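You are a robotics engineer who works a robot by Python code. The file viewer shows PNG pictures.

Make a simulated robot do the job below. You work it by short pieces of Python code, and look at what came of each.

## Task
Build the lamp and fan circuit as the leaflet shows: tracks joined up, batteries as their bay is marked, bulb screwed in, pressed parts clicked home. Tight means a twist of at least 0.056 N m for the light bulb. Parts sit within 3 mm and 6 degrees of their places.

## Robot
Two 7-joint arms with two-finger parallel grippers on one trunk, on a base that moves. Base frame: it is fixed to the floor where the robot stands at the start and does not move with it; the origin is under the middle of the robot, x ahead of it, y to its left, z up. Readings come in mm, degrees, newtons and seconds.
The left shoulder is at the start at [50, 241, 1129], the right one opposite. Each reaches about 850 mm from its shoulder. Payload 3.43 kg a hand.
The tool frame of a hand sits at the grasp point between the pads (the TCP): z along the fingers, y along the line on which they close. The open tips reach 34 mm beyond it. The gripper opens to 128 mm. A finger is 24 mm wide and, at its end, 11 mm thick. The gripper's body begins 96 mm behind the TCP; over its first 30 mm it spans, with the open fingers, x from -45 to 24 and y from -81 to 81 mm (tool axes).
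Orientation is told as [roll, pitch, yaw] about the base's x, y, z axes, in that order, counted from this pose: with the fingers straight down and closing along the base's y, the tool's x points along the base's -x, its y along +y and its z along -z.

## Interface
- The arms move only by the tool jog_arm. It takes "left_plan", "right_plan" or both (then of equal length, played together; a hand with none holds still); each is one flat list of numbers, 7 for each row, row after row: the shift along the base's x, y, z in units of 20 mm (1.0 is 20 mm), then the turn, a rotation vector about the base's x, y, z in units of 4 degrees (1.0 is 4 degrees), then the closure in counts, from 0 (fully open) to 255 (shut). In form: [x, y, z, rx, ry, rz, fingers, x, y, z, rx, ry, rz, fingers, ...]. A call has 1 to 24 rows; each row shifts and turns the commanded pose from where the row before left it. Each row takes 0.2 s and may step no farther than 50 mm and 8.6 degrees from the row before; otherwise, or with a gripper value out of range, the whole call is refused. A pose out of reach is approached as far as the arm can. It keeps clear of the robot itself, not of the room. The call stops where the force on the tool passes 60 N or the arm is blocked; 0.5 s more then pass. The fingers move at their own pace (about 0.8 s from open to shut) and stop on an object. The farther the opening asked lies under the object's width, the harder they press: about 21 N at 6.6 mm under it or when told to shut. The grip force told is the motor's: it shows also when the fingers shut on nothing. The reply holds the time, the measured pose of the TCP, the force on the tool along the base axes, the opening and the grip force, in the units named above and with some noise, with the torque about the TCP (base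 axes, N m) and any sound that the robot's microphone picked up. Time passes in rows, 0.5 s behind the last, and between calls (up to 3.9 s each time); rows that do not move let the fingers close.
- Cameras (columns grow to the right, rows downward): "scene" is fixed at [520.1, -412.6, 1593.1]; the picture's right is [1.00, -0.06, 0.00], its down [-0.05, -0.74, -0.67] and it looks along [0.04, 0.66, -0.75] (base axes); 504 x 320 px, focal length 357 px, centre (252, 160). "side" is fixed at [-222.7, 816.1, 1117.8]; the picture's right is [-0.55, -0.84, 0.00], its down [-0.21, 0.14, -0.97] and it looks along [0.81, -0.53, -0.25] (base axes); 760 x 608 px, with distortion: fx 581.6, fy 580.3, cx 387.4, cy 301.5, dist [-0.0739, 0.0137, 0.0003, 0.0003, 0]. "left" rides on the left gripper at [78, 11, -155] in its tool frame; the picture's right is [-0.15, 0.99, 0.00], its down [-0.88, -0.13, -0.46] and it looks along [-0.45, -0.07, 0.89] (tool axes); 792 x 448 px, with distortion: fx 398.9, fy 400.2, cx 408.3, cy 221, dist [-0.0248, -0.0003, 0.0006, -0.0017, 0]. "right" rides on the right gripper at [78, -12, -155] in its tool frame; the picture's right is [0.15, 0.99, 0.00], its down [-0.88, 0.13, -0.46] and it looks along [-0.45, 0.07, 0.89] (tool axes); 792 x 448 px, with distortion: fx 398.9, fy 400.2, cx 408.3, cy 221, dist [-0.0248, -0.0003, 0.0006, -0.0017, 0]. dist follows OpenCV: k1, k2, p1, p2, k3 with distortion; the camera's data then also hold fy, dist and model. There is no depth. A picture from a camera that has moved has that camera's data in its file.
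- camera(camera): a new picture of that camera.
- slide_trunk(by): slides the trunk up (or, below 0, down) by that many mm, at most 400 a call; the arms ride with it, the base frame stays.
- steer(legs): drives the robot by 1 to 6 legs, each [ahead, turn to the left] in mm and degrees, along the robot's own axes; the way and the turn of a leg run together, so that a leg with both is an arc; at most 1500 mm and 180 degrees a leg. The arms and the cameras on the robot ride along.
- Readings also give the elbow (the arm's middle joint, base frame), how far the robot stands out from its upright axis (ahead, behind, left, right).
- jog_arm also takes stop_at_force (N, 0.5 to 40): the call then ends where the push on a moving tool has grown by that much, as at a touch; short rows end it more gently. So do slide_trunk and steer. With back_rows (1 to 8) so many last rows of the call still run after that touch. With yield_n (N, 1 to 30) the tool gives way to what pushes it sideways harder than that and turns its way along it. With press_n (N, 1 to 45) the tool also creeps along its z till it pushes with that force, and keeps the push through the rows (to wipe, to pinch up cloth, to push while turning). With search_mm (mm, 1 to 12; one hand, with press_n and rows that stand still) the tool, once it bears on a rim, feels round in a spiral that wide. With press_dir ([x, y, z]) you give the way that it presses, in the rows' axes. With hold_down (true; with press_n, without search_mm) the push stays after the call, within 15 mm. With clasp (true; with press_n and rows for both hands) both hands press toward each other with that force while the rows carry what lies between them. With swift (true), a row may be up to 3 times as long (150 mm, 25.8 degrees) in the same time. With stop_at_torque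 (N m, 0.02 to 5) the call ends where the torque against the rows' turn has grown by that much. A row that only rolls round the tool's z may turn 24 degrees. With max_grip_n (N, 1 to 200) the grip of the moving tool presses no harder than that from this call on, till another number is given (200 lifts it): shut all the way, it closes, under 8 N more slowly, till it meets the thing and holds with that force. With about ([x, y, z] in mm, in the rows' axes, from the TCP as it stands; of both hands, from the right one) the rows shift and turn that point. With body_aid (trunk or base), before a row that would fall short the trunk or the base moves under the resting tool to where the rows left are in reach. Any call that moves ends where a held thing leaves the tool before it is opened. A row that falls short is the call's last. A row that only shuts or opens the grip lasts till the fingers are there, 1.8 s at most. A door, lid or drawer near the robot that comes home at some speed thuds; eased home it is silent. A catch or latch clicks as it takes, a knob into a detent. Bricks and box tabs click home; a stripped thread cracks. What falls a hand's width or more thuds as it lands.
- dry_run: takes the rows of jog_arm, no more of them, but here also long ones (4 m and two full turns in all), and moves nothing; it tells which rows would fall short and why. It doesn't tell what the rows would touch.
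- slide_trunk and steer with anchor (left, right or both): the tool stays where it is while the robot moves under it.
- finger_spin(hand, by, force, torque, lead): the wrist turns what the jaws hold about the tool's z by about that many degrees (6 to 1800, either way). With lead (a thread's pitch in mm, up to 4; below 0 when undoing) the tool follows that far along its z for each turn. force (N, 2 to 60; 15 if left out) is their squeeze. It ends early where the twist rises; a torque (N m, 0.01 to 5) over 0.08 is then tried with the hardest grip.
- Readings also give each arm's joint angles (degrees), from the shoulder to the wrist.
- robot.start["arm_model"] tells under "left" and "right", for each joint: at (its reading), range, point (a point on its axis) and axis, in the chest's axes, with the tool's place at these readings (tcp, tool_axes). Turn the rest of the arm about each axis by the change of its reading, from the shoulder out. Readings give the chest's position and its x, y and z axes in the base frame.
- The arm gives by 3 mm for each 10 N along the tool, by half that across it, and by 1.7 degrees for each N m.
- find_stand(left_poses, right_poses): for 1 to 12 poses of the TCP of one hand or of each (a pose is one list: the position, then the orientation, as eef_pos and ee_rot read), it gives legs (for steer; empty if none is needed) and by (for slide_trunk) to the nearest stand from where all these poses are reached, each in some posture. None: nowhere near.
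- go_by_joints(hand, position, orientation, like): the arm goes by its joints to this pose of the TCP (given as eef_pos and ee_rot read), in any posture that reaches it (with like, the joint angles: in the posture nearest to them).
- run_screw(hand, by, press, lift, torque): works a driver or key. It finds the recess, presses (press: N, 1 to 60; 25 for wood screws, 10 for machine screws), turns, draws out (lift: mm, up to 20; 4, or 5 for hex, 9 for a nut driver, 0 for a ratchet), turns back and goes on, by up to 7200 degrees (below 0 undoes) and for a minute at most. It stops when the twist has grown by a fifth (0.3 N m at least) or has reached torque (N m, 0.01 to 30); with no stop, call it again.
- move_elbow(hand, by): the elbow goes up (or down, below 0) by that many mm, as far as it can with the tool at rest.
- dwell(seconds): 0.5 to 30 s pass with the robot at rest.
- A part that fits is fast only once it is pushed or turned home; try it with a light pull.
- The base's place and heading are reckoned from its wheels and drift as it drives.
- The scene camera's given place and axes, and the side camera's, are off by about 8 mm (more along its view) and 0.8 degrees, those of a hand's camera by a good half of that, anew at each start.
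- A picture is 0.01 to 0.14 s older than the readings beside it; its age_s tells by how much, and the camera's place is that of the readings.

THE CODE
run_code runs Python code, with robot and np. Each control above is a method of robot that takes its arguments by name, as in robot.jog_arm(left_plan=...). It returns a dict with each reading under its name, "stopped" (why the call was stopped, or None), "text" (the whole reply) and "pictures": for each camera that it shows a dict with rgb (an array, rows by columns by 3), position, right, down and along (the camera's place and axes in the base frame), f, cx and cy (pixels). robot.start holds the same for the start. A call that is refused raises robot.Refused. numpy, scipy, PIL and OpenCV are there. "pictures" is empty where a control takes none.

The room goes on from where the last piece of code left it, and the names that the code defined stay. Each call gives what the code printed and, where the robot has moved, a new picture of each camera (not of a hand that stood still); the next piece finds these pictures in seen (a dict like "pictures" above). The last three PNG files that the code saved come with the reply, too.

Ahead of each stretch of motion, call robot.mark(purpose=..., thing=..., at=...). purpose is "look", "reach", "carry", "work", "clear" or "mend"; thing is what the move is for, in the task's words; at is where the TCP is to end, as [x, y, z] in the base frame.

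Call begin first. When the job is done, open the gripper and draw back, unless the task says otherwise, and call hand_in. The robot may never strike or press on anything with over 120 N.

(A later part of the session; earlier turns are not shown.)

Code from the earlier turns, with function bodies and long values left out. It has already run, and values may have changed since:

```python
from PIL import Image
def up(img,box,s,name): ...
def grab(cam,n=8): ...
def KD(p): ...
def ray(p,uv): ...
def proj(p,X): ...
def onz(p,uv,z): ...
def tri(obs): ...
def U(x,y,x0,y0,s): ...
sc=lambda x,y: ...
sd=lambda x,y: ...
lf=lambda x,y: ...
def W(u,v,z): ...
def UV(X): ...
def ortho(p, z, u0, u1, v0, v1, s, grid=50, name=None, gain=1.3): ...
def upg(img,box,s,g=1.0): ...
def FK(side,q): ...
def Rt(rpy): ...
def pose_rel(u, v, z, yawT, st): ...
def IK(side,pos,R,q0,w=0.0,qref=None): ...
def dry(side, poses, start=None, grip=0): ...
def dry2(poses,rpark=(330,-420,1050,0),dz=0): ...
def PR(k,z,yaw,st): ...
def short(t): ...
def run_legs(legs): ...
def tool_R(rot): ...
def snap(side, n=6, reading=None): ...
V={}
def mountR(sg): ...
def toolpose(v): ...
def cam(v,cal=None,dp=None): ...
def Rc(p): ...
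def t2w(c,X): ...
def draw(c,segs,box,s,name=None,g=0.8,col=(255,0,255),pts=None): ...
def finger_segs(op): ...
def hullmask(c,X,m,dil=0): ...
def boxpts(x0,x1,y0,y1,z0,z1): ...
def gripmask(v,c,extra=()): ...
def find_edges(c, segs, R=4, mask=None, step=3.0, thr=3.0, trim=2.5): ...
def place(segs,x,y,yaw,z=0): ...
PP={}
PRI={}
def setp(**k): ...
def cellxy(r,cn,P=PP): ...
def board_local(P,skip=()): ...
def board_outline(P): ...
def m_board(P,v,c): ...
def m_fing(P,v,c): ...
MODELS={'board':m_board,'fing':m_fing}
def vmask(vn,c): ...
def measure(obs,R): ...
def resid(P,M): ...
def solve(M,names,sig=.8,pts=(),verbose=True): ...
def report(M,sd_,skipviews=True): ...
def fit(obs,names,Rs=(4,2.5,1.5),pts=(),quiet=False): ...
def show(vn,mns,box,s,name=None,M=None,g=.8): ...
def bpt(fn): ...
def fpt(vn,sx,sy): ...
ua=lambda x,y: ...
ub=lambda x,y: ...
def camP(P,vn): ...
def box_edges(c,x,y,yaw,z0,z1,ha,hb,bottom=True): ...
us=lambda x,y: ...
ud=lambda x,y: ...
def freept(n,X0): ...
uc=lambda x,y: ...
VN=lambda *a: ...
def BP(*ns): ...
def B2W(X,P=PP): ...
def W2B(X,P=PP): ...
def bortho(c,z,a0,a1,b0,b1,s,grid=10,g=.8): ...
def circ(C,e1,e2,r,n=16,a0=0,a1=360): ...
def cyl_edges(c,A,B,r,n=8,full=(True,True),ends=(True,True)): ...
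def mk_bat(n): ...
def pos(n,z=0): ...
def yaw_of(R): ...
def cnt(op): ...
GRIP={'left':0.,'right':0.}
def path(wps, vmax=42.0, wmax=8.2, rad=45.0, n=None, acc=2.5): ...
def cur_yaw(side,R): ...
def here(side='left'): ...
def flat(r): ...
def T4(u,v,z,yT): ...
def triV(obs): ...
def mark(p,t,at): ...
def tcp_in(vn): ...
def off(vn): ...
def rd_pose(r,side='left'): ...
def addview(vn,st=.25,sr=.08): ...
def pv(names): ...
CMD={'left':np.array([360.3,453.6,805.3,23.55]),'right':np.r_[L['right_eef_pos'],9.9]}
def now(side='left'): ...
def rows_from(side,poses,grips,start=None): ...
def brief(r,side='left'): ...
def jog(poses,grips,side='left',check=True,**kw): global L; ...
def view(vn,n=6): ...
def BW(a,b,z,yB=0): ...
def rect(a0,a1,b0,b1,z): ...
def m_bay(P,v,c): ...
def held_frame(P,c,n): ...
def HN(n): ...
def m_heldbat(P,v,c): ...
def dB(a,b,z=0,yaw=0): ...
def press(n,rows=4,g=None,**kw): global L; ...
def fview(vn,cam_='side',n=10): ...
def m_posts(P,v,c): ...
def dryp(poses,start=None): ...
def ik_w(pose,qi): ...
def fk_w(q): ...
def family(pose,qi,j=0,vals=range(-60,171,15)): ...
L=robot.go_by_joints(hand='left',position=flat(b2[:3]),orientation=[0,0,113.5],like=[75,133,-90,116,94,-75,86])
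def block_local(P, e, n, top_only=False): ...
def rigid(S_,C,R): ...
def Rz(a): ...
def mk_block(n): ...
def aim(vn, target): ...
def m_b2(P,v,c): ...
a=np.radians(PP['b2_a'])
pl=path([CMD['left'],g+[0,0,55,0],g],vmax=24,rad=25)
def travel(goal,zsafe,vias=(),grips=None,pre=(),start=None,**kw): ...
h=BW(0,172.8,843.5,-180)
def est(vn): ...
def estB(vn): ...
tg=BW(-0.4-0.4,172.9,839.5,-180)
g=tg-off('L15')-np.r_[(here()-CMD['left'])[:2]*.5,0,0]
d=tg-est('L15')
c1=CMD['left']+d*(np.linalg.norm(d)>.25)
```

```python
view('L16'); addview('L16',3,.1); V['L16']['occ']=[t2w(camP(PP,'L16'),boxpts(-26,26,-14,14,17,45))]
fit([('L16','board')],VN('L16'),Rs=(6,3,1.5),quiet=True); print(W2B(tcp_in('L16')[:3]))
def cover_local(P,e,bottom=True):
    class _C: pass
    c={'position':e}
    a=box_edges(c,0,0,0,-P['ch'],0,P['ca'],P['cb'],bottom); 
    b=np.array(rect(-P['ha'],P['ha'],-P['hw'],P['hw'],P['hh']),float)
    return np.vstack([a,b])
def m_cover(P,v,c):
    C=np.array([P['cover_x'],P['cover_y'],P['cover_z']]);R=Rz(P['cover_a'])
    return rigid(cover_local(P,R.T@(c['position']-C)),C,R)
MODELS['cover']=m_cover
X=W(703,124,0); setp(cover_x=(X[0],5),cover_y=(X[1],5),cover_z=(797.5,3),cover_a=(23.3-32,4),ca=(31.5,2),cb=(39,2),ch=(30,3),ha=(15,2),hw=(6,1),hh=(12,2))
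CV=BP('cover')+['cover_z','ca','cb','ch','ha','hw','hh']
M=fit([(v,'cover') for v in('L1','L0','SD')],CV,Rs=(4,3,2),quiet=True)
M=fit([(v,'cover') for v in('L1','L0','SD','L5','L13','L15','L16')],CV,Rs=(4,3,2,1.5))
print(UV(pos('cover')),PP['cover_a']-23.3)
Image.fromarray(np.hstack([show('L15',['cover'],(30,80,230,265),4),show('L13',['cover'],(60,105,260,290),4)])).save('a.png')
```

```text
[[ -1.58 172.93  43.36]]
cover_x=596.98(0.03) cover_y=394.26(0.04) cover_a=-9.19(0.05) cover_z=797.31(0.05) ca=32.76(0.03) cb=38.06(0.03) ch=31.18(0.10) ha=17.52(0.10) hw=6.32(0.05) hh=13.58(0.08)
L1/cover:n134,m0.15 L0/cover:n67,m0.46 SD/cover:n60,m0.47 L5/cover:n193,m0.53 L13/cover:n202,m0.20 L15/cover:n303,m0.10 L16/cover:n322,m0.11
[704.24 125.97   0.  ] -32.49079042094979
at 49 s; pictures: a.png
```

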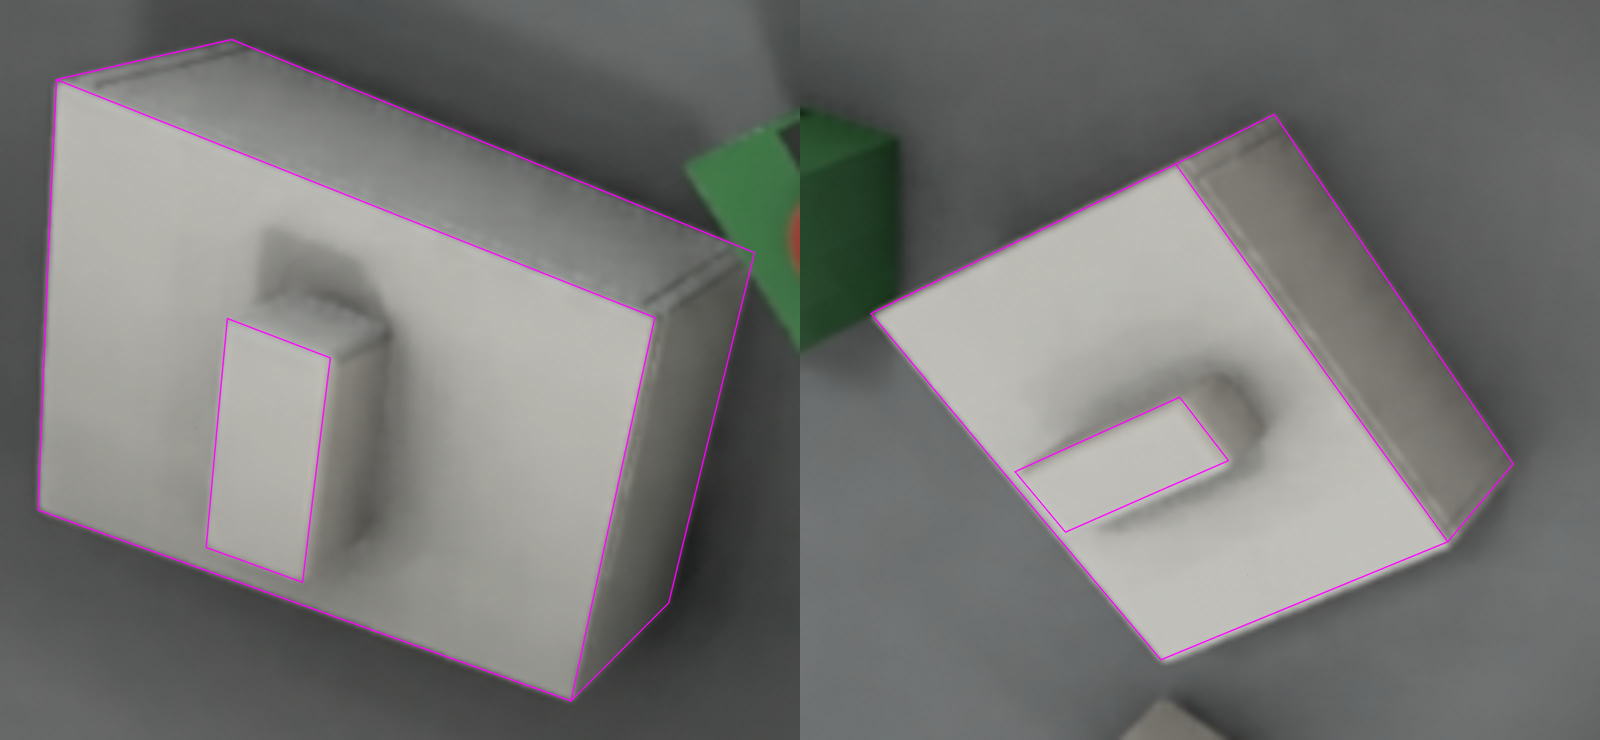

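```python
c1=CMD['left']+dB(.6,.2,-2.5)
mark('carry','second battery (set into the bay)',c1)
jog([(CMD['left']+c1)/2,c1,c1,c1],[255,255,255,cnt(28.5)]); print(estB('L16'))
hv=np.r_[pos('cover',858),PP['cover_a']]
mark('reach','battery cover',hv)
travel(hv,880,grips=lambda p:cnt(28.5))
view('L17'); addview('L17',3,.1)
fit([('L17',n) for n in('board','cover','green')],VN('L17'),Rs=(6,3,1.5)); pv(VN('L17'))
show('L17',['cover','green','bay'],(0,20,560,330),2.8,'a.png')
```

```text
t=49.8 xyz=[636.9 240.6 828.3] uv=[680.13 -30.94] yT=-179.9 rp=[0.3, 0.0] F=[0.0, 1.3, 0.5] M=[0.04, -0.01, 0.04] op=28.3 gf=0.1 q=[68, 62, -77, 120, 78, -89, -110] cz=1127.9 elb=1071.8 stop=None []
  read-cmd [0.44 0.91 1.22 0.2 ]
[  -0.33  173.81  827.96 -179.76]
t=54.5 xyz=[597.5 396.1 859.6] uv=[705.45 127.46] yT=-32.4 rp=[0.2, -0.1] F=[0.1, -0.3, 0.3] M=[-0.01, 0.03, -0.01] op=28.6 gf=0.1 q=[64, 84, -69, 113, 86, -87, 9] cz=1128.3 elb=1112.6 stop=None []
  read-cmd [0.52 1.84 1.6  0.09]

L17/board:n275,m0.24 L17/cover:n192,m0.21 L17/green:n2,m0.82
L17tx=0.22 L17ty=-1.01 L17tz=0.17 L17rx=0.03 L17ry=0.02 L17rz=-0.01
at 54 s; pictures: scene, left, side, a.png
```

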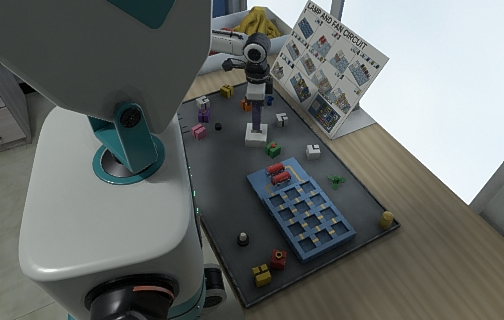

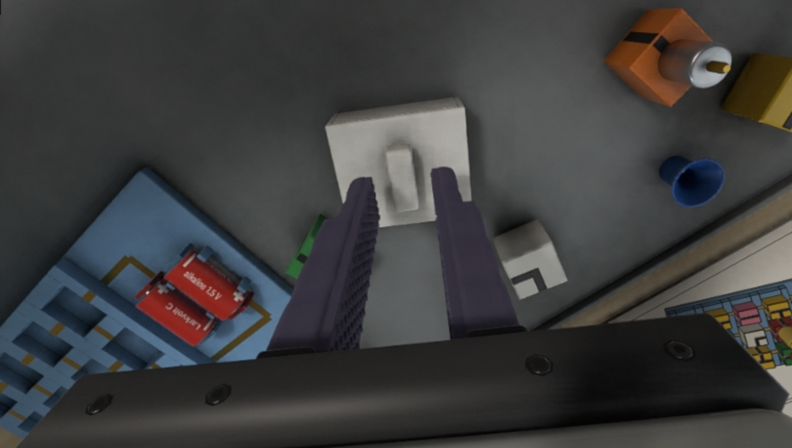

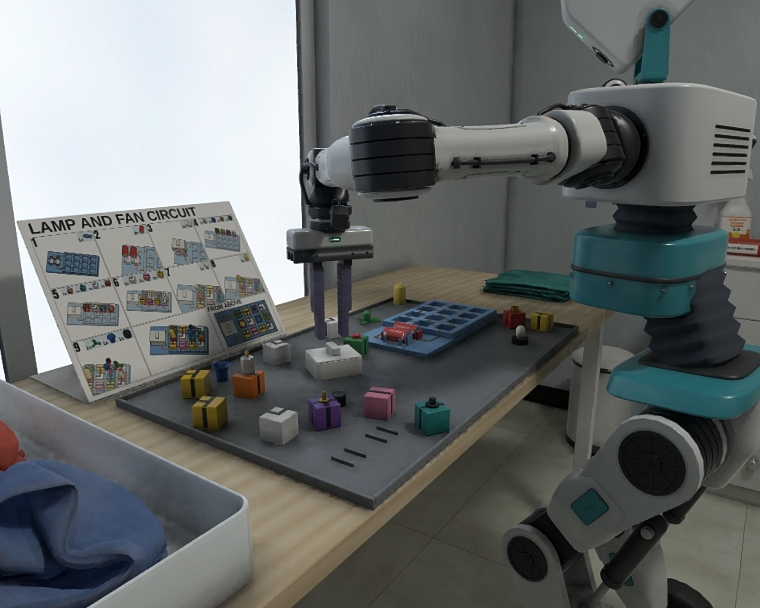

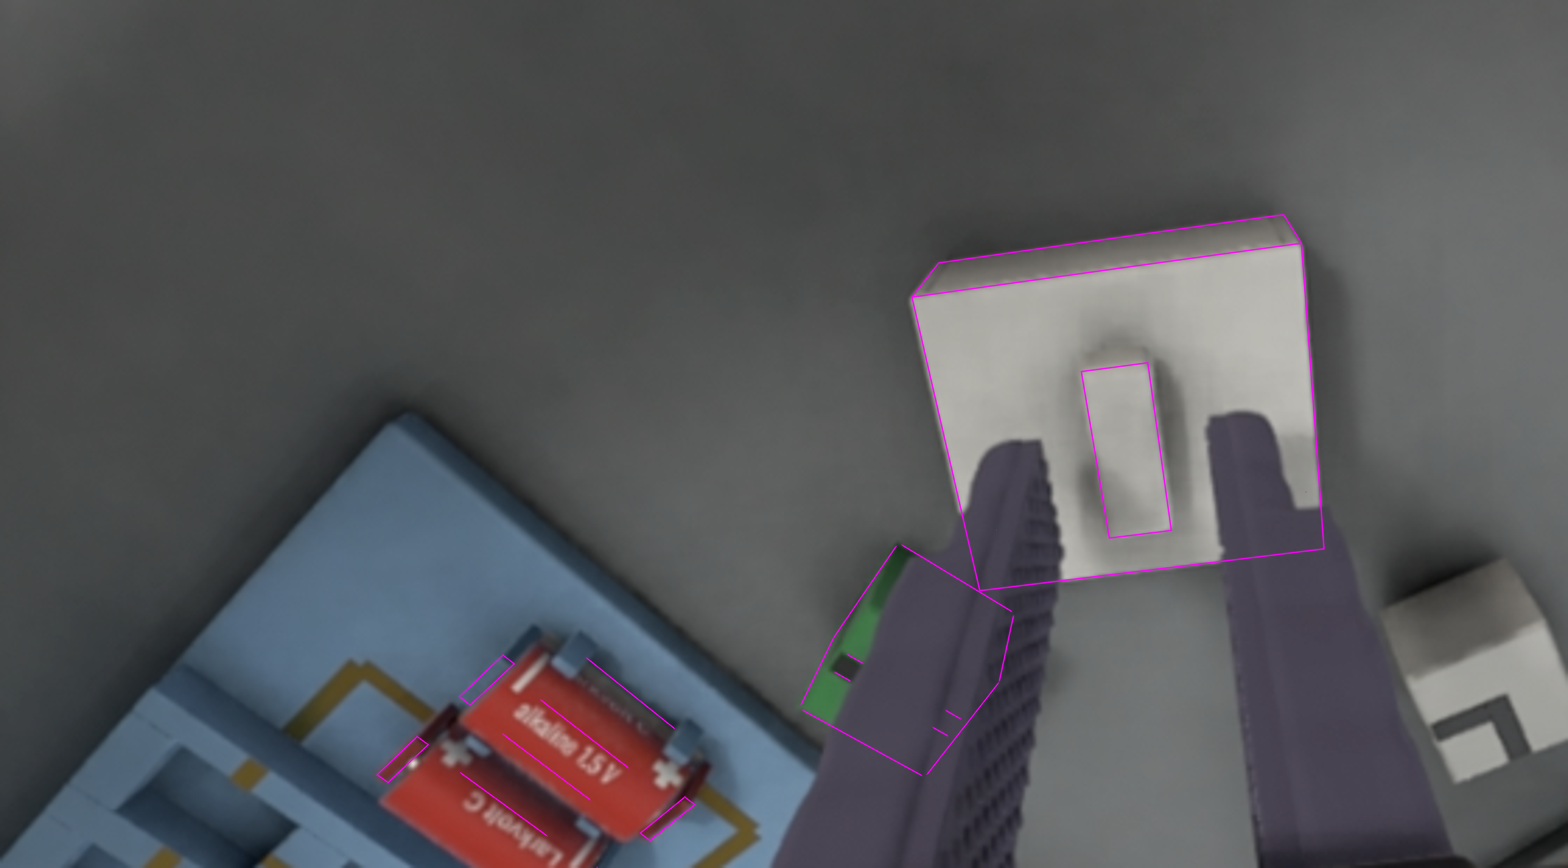

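```python
fview('S17')
def mk_cell(n):
    def m(P,v,c):
        t=np.radians(P[n+'_t']); C=B2W([P[n+'_x'],P[n+'_y'],P[n+'_z']-P['ph']],P)[0]; d=Rz(P['byaw'])@np.array([np.cos(t),0,np.sin(t)])
        return cyl_edges(c,C-d*P['bl']/2,C+d*P['bl']/2,P['br'],n=6)
    m.trim=1; return m
for n,b,a in(('c1',136.8,.4),('c2',172.8,-.4)):
    setp(**{n+'_x':(a,.5),n+'_y':(b,.4),n+'_z':(13,3),n+'_t':(0,5)}); MODELS[n]=mk_cell(n)
fit([('L17','c2'),('S17','c2'),('L17','c1')],[n+k for n in('c1','c2') for k in('_x','_y','_z','_t')],Rs=(3,2,1.5))
Image.fromarray(np.hstack([show('L17',['c1','c2'],(125,235,265,355),5),show('S17',['c1','c2'],(375,312,430,352),15)])).save('a.png')
if PP['c2_z']<14.5 and abs(PP['c2_t'])<3:
    tg=np.r_[pos('cover',832.6),PP['cover_a']]
    g=tg-off('L17')-np.r_[(here()-CMD['left'])[:2]*.5,0.5,0]
    pl=path([CMD['left'],g],vmax=11)
    mark('reach','battery cover',g)
    jog(np.vstack([pl,g,g]),[cnt(28.5)]*(len(pl)+1)+[255]); print(est('L17')-tg)
```

```text
c1_x=-0.17(0.16) c1_y=136.62(0.38) c1_z=13.42(0.35) c1_t=0.03(0.46) c2_x=-0.87(0.16) c2_y=172.57(0.34) c2_z=13.52(0.36) c2_t=0.48(0.55)
L17/c2:n69,m0.40 S17/c2:n24,m0.51 L17/c1:n67,m0.20
t=56.6 xyz=[598.4 395.2 834.5] uv=[705.92 126.28] yT=-32.4 rp=[0.2, -0.1] F=[0.3, -0.2, 0.9] M=[-0.01, -0.01, 0.03] op=13.0 gf=20.9 q=[62, 84, -70, 113, 84, -83, 10] cz=1128.3 elb=1106.2 stop=None []
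  read-cmd [1.9  0.85 2.57 0.08]
[ 1.64 -0.07  2.07  0.08]
at 57 s; pictures: scene, left, side, a.png
```

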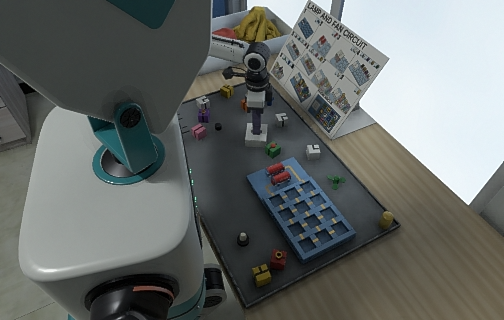

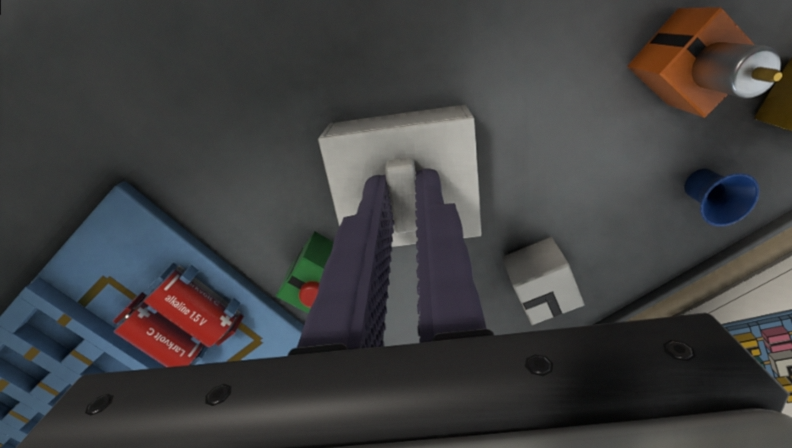

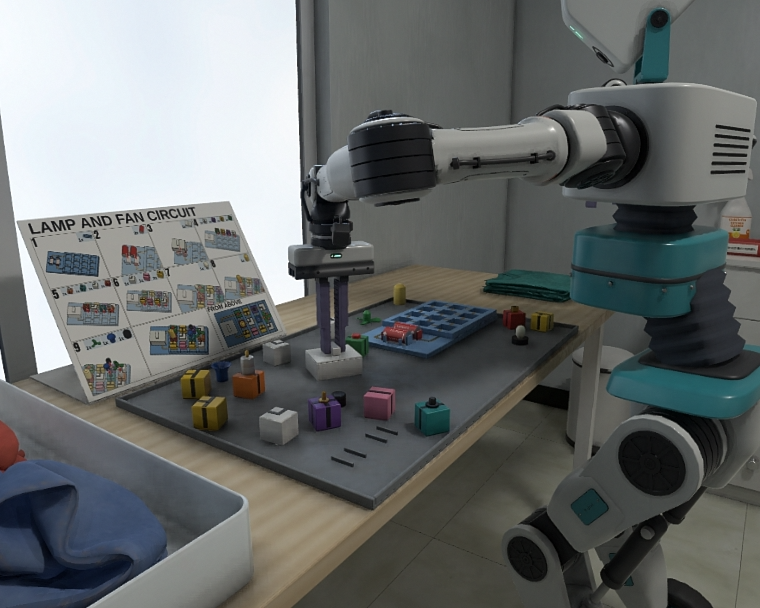

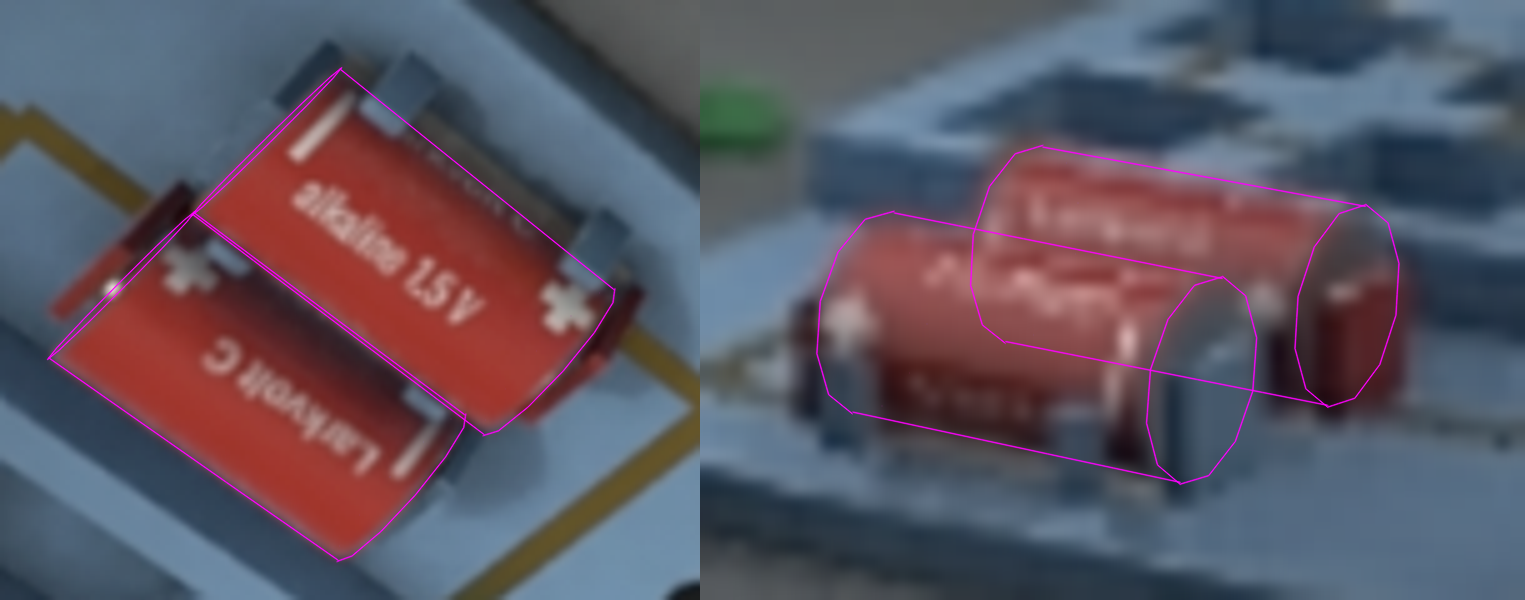

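```python
view('L18'); addview('L18',3,.1)
h=BW(0,154.8,878,0)
mark('carry','battery cover',h)
travel(h,896)
view('L19'); addview('L19',3,.1)
def m_heldcover(P,v,c):
    C,R=held_frame(P,c,'hc'); S_=cover_local(P,R.T@(c['position']-C))
    return rigid(S_[[0,3,4,5,6,8,9]],C,R)
def m_heldcover(P,v,c):
    C,R=held_frame(P,c,'hc'); a,b,h=P['ca'],P['cb'],P['ch']
    S_=np.array([([-a,-b,0],[-a,b,0]),([-a,-b,-h],[-a,b,-h]),([-a,-b,0],[a*.3,-b,0]),([-a,b,0],[a,b,0]),([-a,-b,0],[-a,-b,-h]),([-a,b,0],[-a,b,-h]),([a,-4,0],[a,7,0]),([a,28,0],[a,b,0])],float)
    return rigid(S_,C,R)
MODELS['held_cover']=m_heldcover
setp(hcx=(1.5,2),hcy=(0,1),hcz=(37.4,1),hcrx=(0,1),hcry=(0,1.5),hcrz=(0,1))
fit([('L19','held_cover')],HN('hc'),Rs=(4,2,1.5))
c=camP(PP,'L19'); C,R=held_frame(PP,c,'hc'); V['L19']['occ']=[boxpts(-34,34,-39,39,-32,0)@R.T+C]
fit([('L19','board')],VN('L19'),Rs=(5,3,1.5))
C,R=held_frame(PP,camP(PP,'L19'),'hc'); print(W2B(C),W2B(C-R[:,2]*31),np.degrees(np.arctan2(R[1,0],R[0,0]))-PP['byaw'])
show('L19',['held_cover','board'],(150,0,650,330),3,'a.png')
```

```text
t=58.6 xyz=[647.6 224.2 879.9] uv=[683.47 -50.24] yT=-0.2 rp=[0.0, 0.0] F=[0.2, 0.2, -1.2] M=[-0.01, 0.02, 0.0] op=13.0 gf=21.1 q=[74, 58, -74, 120, 84, -97, 73] cz=1127.9 elb=1084.1 stop=None []
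  read-cmd [ 2.01  0.57  1.9  -0.19]
hcx=0.63(0.08) hcy=0.19(0.08) hcz=36.90(0.24) hcrx=-0.15(0.51) hcry=0.26(0.17) hcrz=-0.10(0.14)
L19/held_cover:n166,m0.11

L19/board:n1097,m0.13
[[  1.01 155.29  54.17]] [[  0.88 155.21  23.18]] -0.18797645841526034
at 59 s; pictures: scene, left, side, a.png
```

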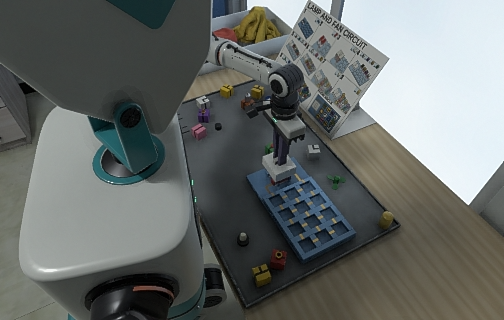

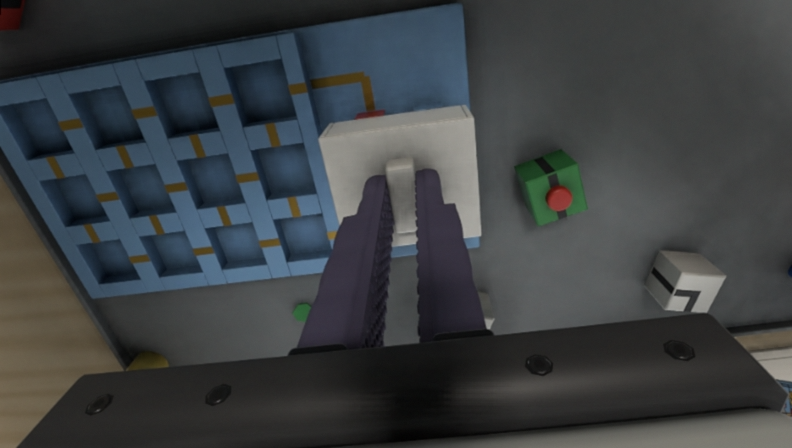

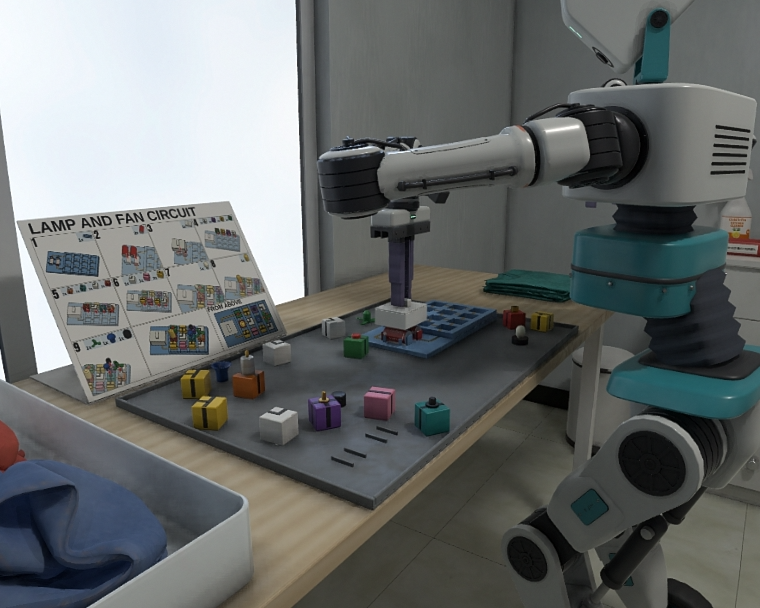

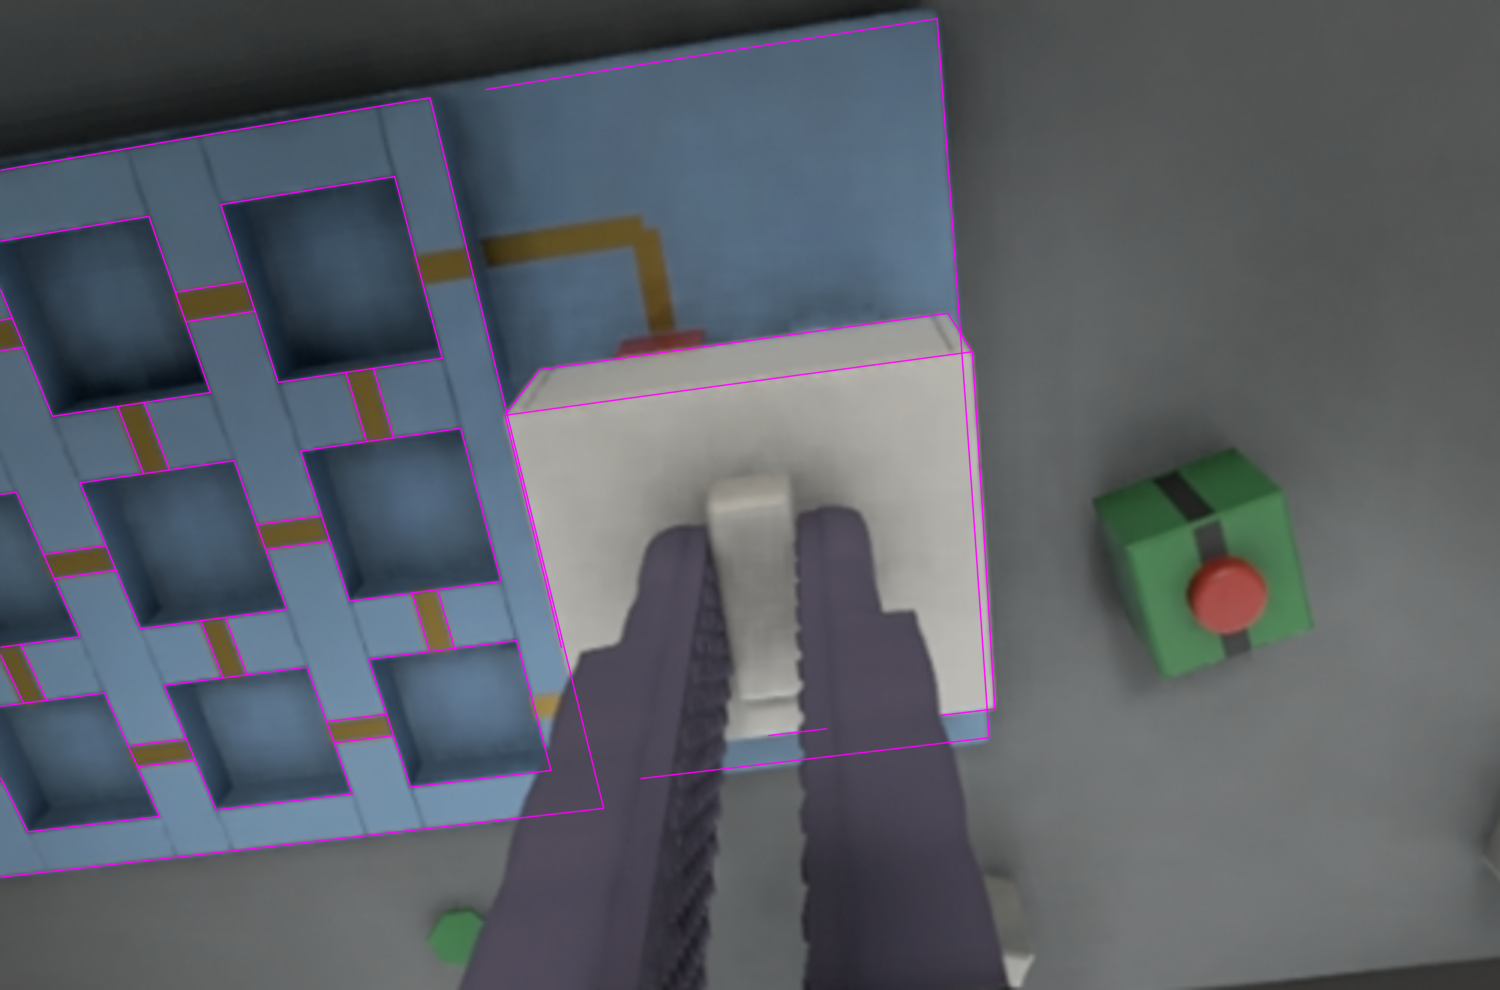

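```python
def heldB(vn,n,down=0):
    # present board-frame place of a held thing (point 'down' below its origin), from view vn and the present reading
    c=camP(PP,vn); p0,R0_=V[vn]['tp']; p1,R1=now(); p,R=c['tool']
    cc={'tool':(p+(p1-p0),R)}; C,Rh=held_frame(PP,cc,n); X=W2B(C-Rh[:,2]*down)[0]
    dy=(yaw_of(R1)-yaw_of(R0_)+180)%360-180
    return np.r_[X,(np.degrees(np.arctan2(Rh[1,0],Rh[0,0]))+dy-PP['byaw']+45)%90-45]
e=heldB('L19','hc',31); c1=CMD['left']+dB(-e[0],154.8-e[1],-17,-e[3])
mark('carry','battery cover',c1-[0,0,18,0])
jog(path([CMD['left'],c1],vmax=6,acc=1.5),255); e=heldB('L19','hc',31); print(e)
c1=CMD['left']+dB(-e[0],154.8-e[1],-1)
mark('work','battery cover (press home)',c1-[0,0,17,0])
jog([c1]+[c1+[0,0,-z,0] for z in np.arange(2,30,3.)],255,stop_at_force=20); print(heldB('L19','hc',31))
```

```text
t=59.7 xyz=[645.1 222.4 863.2] uv=[680.46 -50.9 ] yT=0.4 rp=[0.0, -0.3] F=[-0.3, -0.4, 0.5] M=[0.04, -0.03, 0.03] op=13.0 gf=21.2 q=[72, 58, -74, 120, 82, -95, 74] cz=1127.9 elb=1076.6 stop=None []
  read-cmd [ 0.16 -0.51  2.2   0.22]
[ -2.13 154.54   6.48   0.41]
t=62.4 xyz=[646.9 224.2 846.7] uv=[682.82 -49.96] yT=0.3 rp=[0.0, 0.0] F=[-2.1, 0.0, 3.2] M=[-0.05, -0.02, -0.09] op=12.9 gf=20.9 q=[70, 58, -75, 119, 80, -93, 73] cz=1128.1 elb=1068.6 stop=stopped in row 11 (left hand): the force on the tool changed by as much as was asked; the commanded pose now lies on the row's line, as far along as the tool got ['heard: snap', "stopped in row 11 (left hand): the force on the tool changed by as much as was asked; the commanded pose now lies on the row's line, as far along as the tool got"]
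  read-cmd [ 0.1   0.21 15.7   0.12]
[  0.24 155.48 -10.02   0.31]
at 62 s; pictures: scene, left, side
```

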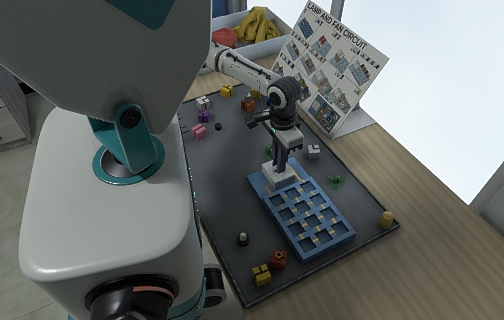

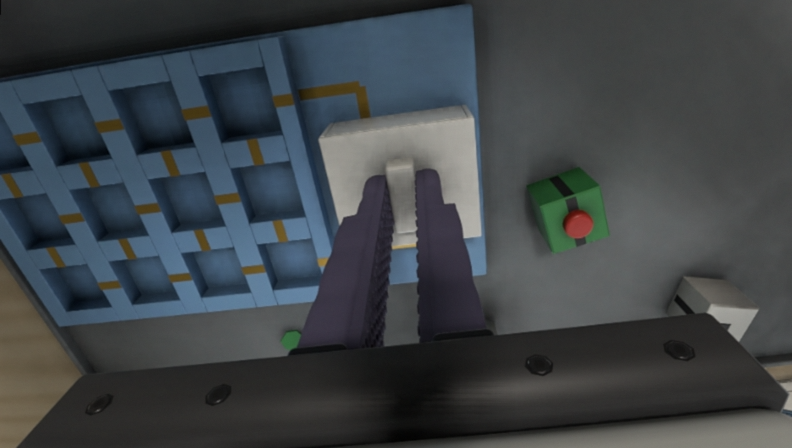

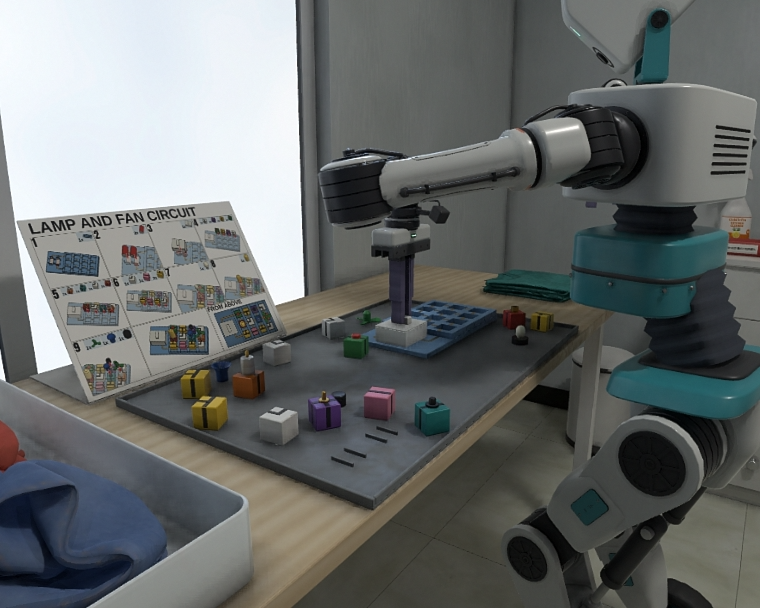

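```python
CMD['left'][2]=here()[2]-2.5
view('L20'); addview('L20',3,.1); fit([('L20','held_cover')],HN('hc'),Rs=(3,1.5),quiet=True)
c=camP(PP,'L20'); C,R=held_frame(PP,c,'hc'); V['L20']['occ']=[boxpts(-34,34,-39,39,-32,0)@R.T+C]
fit([('L20','board')],VN('L20'),Rs=(5,3,1.5),quiet=True); print(heldB('L20','hc',0),[round(PP[k],2) for k in VN('L20')+HN('hc')])
def pull(what,n=3.,dz=4.):
    c0=CMD['left'].copy(); z0=here()[2]
    mark('work',what+' (light pull to check)',c0+[0,0,1,0])
    jog([c0+[0,0,z,0] for z in np.linspace(dz/4,dz,4)],GRIP['left'],stop_at_force=n,check=False)
    if L['stopped']: CMD['left'][2]=here()[2]-1
    print('  rose',round(here()[2]-z0,2))
pull('battery cover',n=4,dz=5)
fview('S20')
C,R=held_frame(PP,camP(PP,'L20'),'hc'); cs=camP(PP,'S20')
Image.fromarray(np.hstack([draw(cs,rigid(cover_local(PP,R.T@(cs['position']-C)),C,R),(370,305,435,355),11,g=.7),draw(cs,[],(370,305,435,355),11,g=.7)])).save('a.png')
```

```text
[ -0.41 155.06  21.04   0.28] [np.float64(-1.28), np.float64(-0.4), np.float64(0.11), np.float64(-0.05), np.float64(-0.17), np.float64(0.05), np.float64(0.59), np.float64(0.19), np.float64(36.77), np.float64(-0.24), np.float64(0.15), np.float64(-0.08)]
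t=63.5 xyz=[646.3 223.3 846.4] uv=[681.92 -50.55] yT=0.4 rp=[0.0, 0.0] F=[-0.2, -0.4, -0.4] M=[-0.04, -0.06, 0.01] op=12.9 gf=20.6 q=[70, 58, -75, 120, 80, -93, 73] cz=1128.3 elb=1068.9 stop=stopped in row 3 (left hand): the force on the tool changed by as much as was asked; the commanded pose now lies on the row's line, as far along as the tool got ["stopped in row 3 (left hand): the force on the tool changed by as much as was asked; the commanded pose now lies on the row's line, as far along as the tool got"]
  read-cmd [-0.5  -0.69 -2.8   0.22]
  rose -0.3
at 64 s; pictures: scene, side, a.png
```

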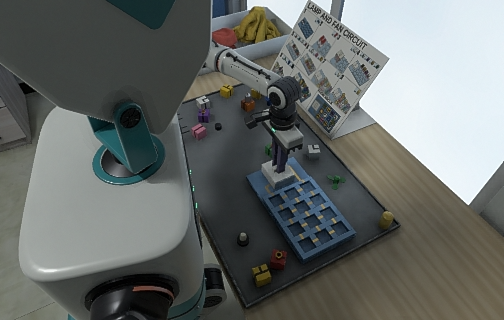

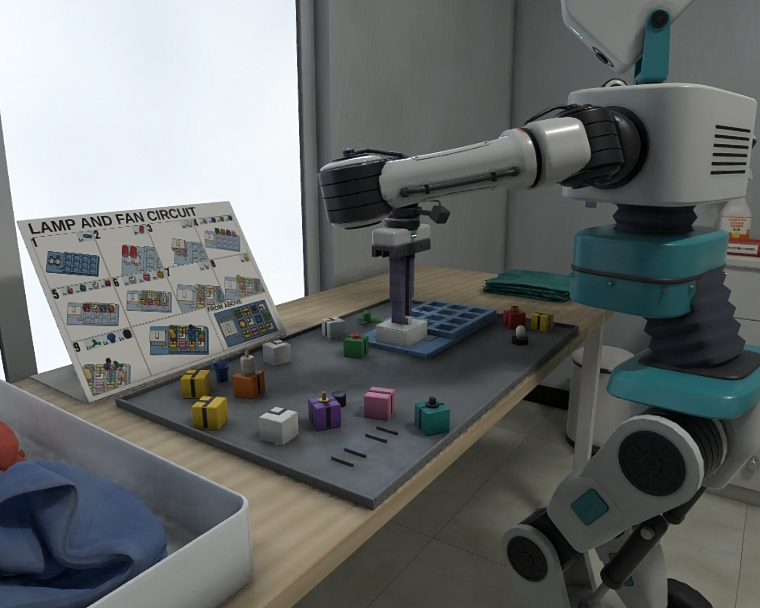

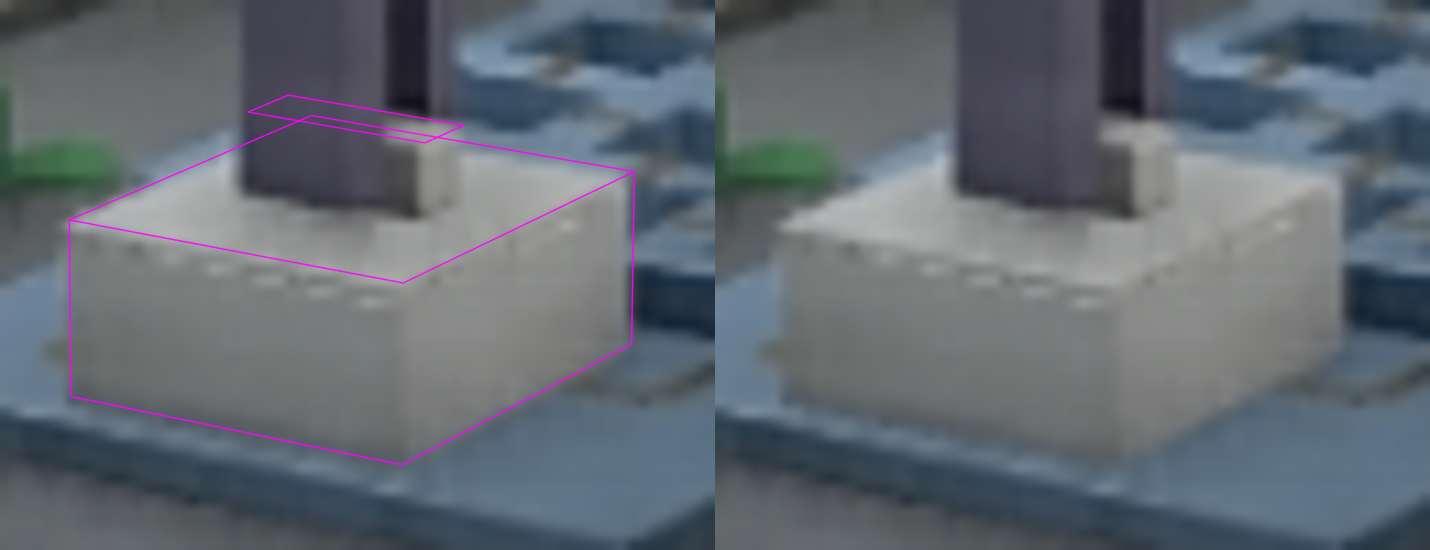

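```python
ESL=np.array([0.2,-0.3])
PLACED={}
def TOPZ(): return PP['tz']+PP['bh']
FEAT={'green':6,'purple':14,'teal':11,'orange':37,'red':10}
def path(wps,vmax=42.,wmax=8.2,rad=45.,n=None,acc=2.5,tail=0):
    w=np.array(wps,float); pts=[w[0]]
    for i in range(1,len(w)-1):
        a,b,c_=w[i-1],w[i],w[i+1]; la=np.linalg.norm((b-a)[:3]); lc=np.linalg.norm((c_-b)[:3])
        r_=rad[i-1] if np.ndim(rad) else rad
        A=b+(a-b)*min(r_/max(la,1e-6),.5); C=b+(c_-b)*min(r_/max(lc,1e-6),.5)
        pts+=[(1-t)**2*A+2*t*(1-t)*b+t*t*C for t in np.linspace(0,1,15)]
    pts.append(w[-1]); pts=np.array(pts); d=np.diff(pts,axis=0)
    s=np.r_[0,np.cumsum(np.maximum(np.linalg.norm(d[:,:3],axis=1)/vmax,abs(d[:,3])/wmax)+1e-9)]
    def prof(N):
        k=np.arange(N)+.5; v=np.minimum(1,(k+.3)/acc)
        if tail: return np.minimum(v,np.interp(N-k,[.5,1.5,2.5,3.5,4.5],[.05,.16,.38,.7,1]))
        return np.minimum(v,(N-k+.3)/acc)
    N=n or next(N for N in range(1,200) if prof(N).sum()>=s[-1])
    v=prof(N); t=np.cumsum(v)/v.sum()*s[-1]
    return np.stack([np.interp(t,s,pts[:,k]) for k in range(4)],1)
SH=np.r_[np.array(L['chest position'][:2])+np.array(L['chest axes'])[:2,:2].T@[50,241],0]
def auto_vias(a,b,rmin=285):
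    a=np.array(a[:2]);b=np.array(b[:2]); d=b-a; t=np.clip((SH[:2]-a)@d/(d@d),0,1); p=a+t*d; r=np.linalg.norm(p-SH[:2])
    rm=min(rmin,np.linalg.norm(a-SH[:2])+25,np.linalg.norm(b-SH[:2])+25)
    if 0.05<t<.95 and r<rm: return [SH[:2]+(p-SH[:2])/r*(rm+12)]
    return []
def travel(goal,zsafe,vias=None,grips=None,pre=(),**kw):
    c0=CMD['left'].copy() if not len(pre) else np.array(pre[-1][0]); goal=np.array(goal,float)
    if vias is None: vias=auto_vias(c0,goal)
    mids=[np.r_[c0[:2],max(zsafe,c0[2]+1)]]+[np.r_[v[:2],v[2] if len(v)>2 else zsafe] for v in vias]+[np.r_[goal[:2],max(zsafe,goal[2]+1)]]
    d=np.r_[0,np.cumsum([np.linalg.norm(a-b) for a,b in zip(mids[:-1],mids[1:])])]
    w=[c0]+[np.r_[m,c0[3]+(goal[3]-c0[3])*t/d[-1]] for m,t in zip(mids,d)]+[goal]
    rads=[min(22,(mids[0][2]-c0[2])*.4)]+[100]*len(vias)+[min(22,max(mids[-1][2]-goal[2],1)*.4)]
    pl=path(w,rad=rads,wmax=8.5,acc=2.2,tail=1)
    chunks=[pl]
    if len(pl)+len(pre)>24:
        k=(len(pl)+len(pre))//2-len(pre)-1; a=np.vstack([c0,pl[:k]]); b=pl[k-1:]
        chunks=[path(a,rad=1,wmax=8.5,acc=1.8),path(b,rad=1,wmax=8.5,acc=1.8,tail=1)]
    g=GRIP['left'] if grips is None else grips
    allp=np.vstack(([np.array([p for p,_ in pre])] if len(pre) else [])+chunks)
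    t=dryp(allp if len(allp)<=24 else np.vstack([allp[1:-1:2],allp[-1]]))
    if t!='ok': raise RuntimeError(t)
    for j,pl in enumerate(chunks):
        gs=[g(p) for p in pl] if callable(g) else [g]*len(pl)
        if len(pre) and j==0: pl=np.vstack([[p for p,_ in pre],pl]); gs=[x for _,x in pre]+gs
        r=jog(pl,gs,check=False,**kw)
        if r['stopped']: raise RuntimeError('stopped')
    return r
def brief(r,side='left'):
    h=here(side)
    extra=[l for l in r['text'].split('\n') if not any(l.startswith(k) for k in('time_s','left_','right_','trunk','robot x','stands','chest','left joints allow','right joints allow','stopped in'))]
    print(f"t={r['time_s']} uv={UV(h[:3])[:2].round(1)} z={h[2]:.1f} yT={h[3]-23.3:.1f} rp={r[side+'_ee_rot'][:2]} F={r[side+'_force']} M={r[side+'_moment']} op={r[side+'_opening']} gf={r[side+'_finger_force']} q={np.round(r[side+'_joint angles']).astype(int).tolist()} {(r['stopped'] or '')[:75]} {extra or ''}",end='')
NV=[30]
def newview(st=3.,sr=.1):
    NV[0]+=1; vn=f'L{NV[0]}'; view(vn); addview(vn,st,sr); return vn
def release(op,what):
    c0=CMD['left'].copy(); mark('clear',what+' (let go)',c0)
    jog([c0],cnt(op),check=False)
def goto_part(name,goal,zsafe,op,zopen=None):
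    g0=GRIP['left']; zopen=CMD['left'][2]+25 if zopen is None else zopen; st={'up':False}
    def gr(p):
        st['up']|=p[2]>zopen
        return cnt(op) if st['up'] else g0
    mark('reach',name,goal); travel(goal,zsafe,grips=gr)
NAME={'green':'green switch block','purple':'purple dimmer block','teal':'teal buzzer block','orange':'orange motor block','red':'red lamp block','pink':'pink straight block','W':'white corner block','Y':'yellow T block'}
nm=lambda n: NAME.get(n) or NAME[n[0]]
def pick_yaw(n,yT):
    a=PP[n+'_a']; return a+90*round((yT+23.3-a)/90)
def hover_block(n,yT,zsafe=885):
    z=max(TOPZ()+34+14,TOPZ()+FEAT.get(n,0)+30)
    goto_part(nm(n),np.r_[pos(n,z),pick_yaw(n,yT)],zsafe,46)
    vn=newview(.25,.08)
    for k in BP(n): PRI[k]=(PP[k],4.)
    old=pos(n); fit([(vn,n)],BP(n),Rs=(5,3,1.5)); print('moved by',pos(n)-old)
    return vn
release(26,'battery cover')
vn=hover_block('green',14,880)
show(vn,['green'],(300,100,520,280),3.5,'a.png')
```

```text
t=64.3 uv=[682.1 -50.6] z=846.5 yT=0.4 rp=[0.0, 0.0] F=[0.7, -0.1, -0.3] M=[-0.01, -0.02, 0.02] op=26.2 gf=0.2 q=[70, 58, -75, 120, 80, -93, 73]    read-cmd [-0.3  -0.69  1.1   0.22]
t=66.2 uv=[718.9  44.1] z=847.0 yT=13.9 rp=[0.5, 0.0] F=[0.2, -0.3, 0.5] M=[-0.03, -0.02, -0.02] op=46.1 gf=0.0 q=[67, 70, -72, 113, 82, -90, 69]    read-cmd [ 0.31  0.51 -0.44 -0.08]
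green_x=642.80(0.09) green_y=325.11(0.08) green_a=37.25(0.33)
L31/green:n79,m0.08
moved by [0.31 0.72 0.  ]
at 66 s; pictures: scene, left, side, a.png
```

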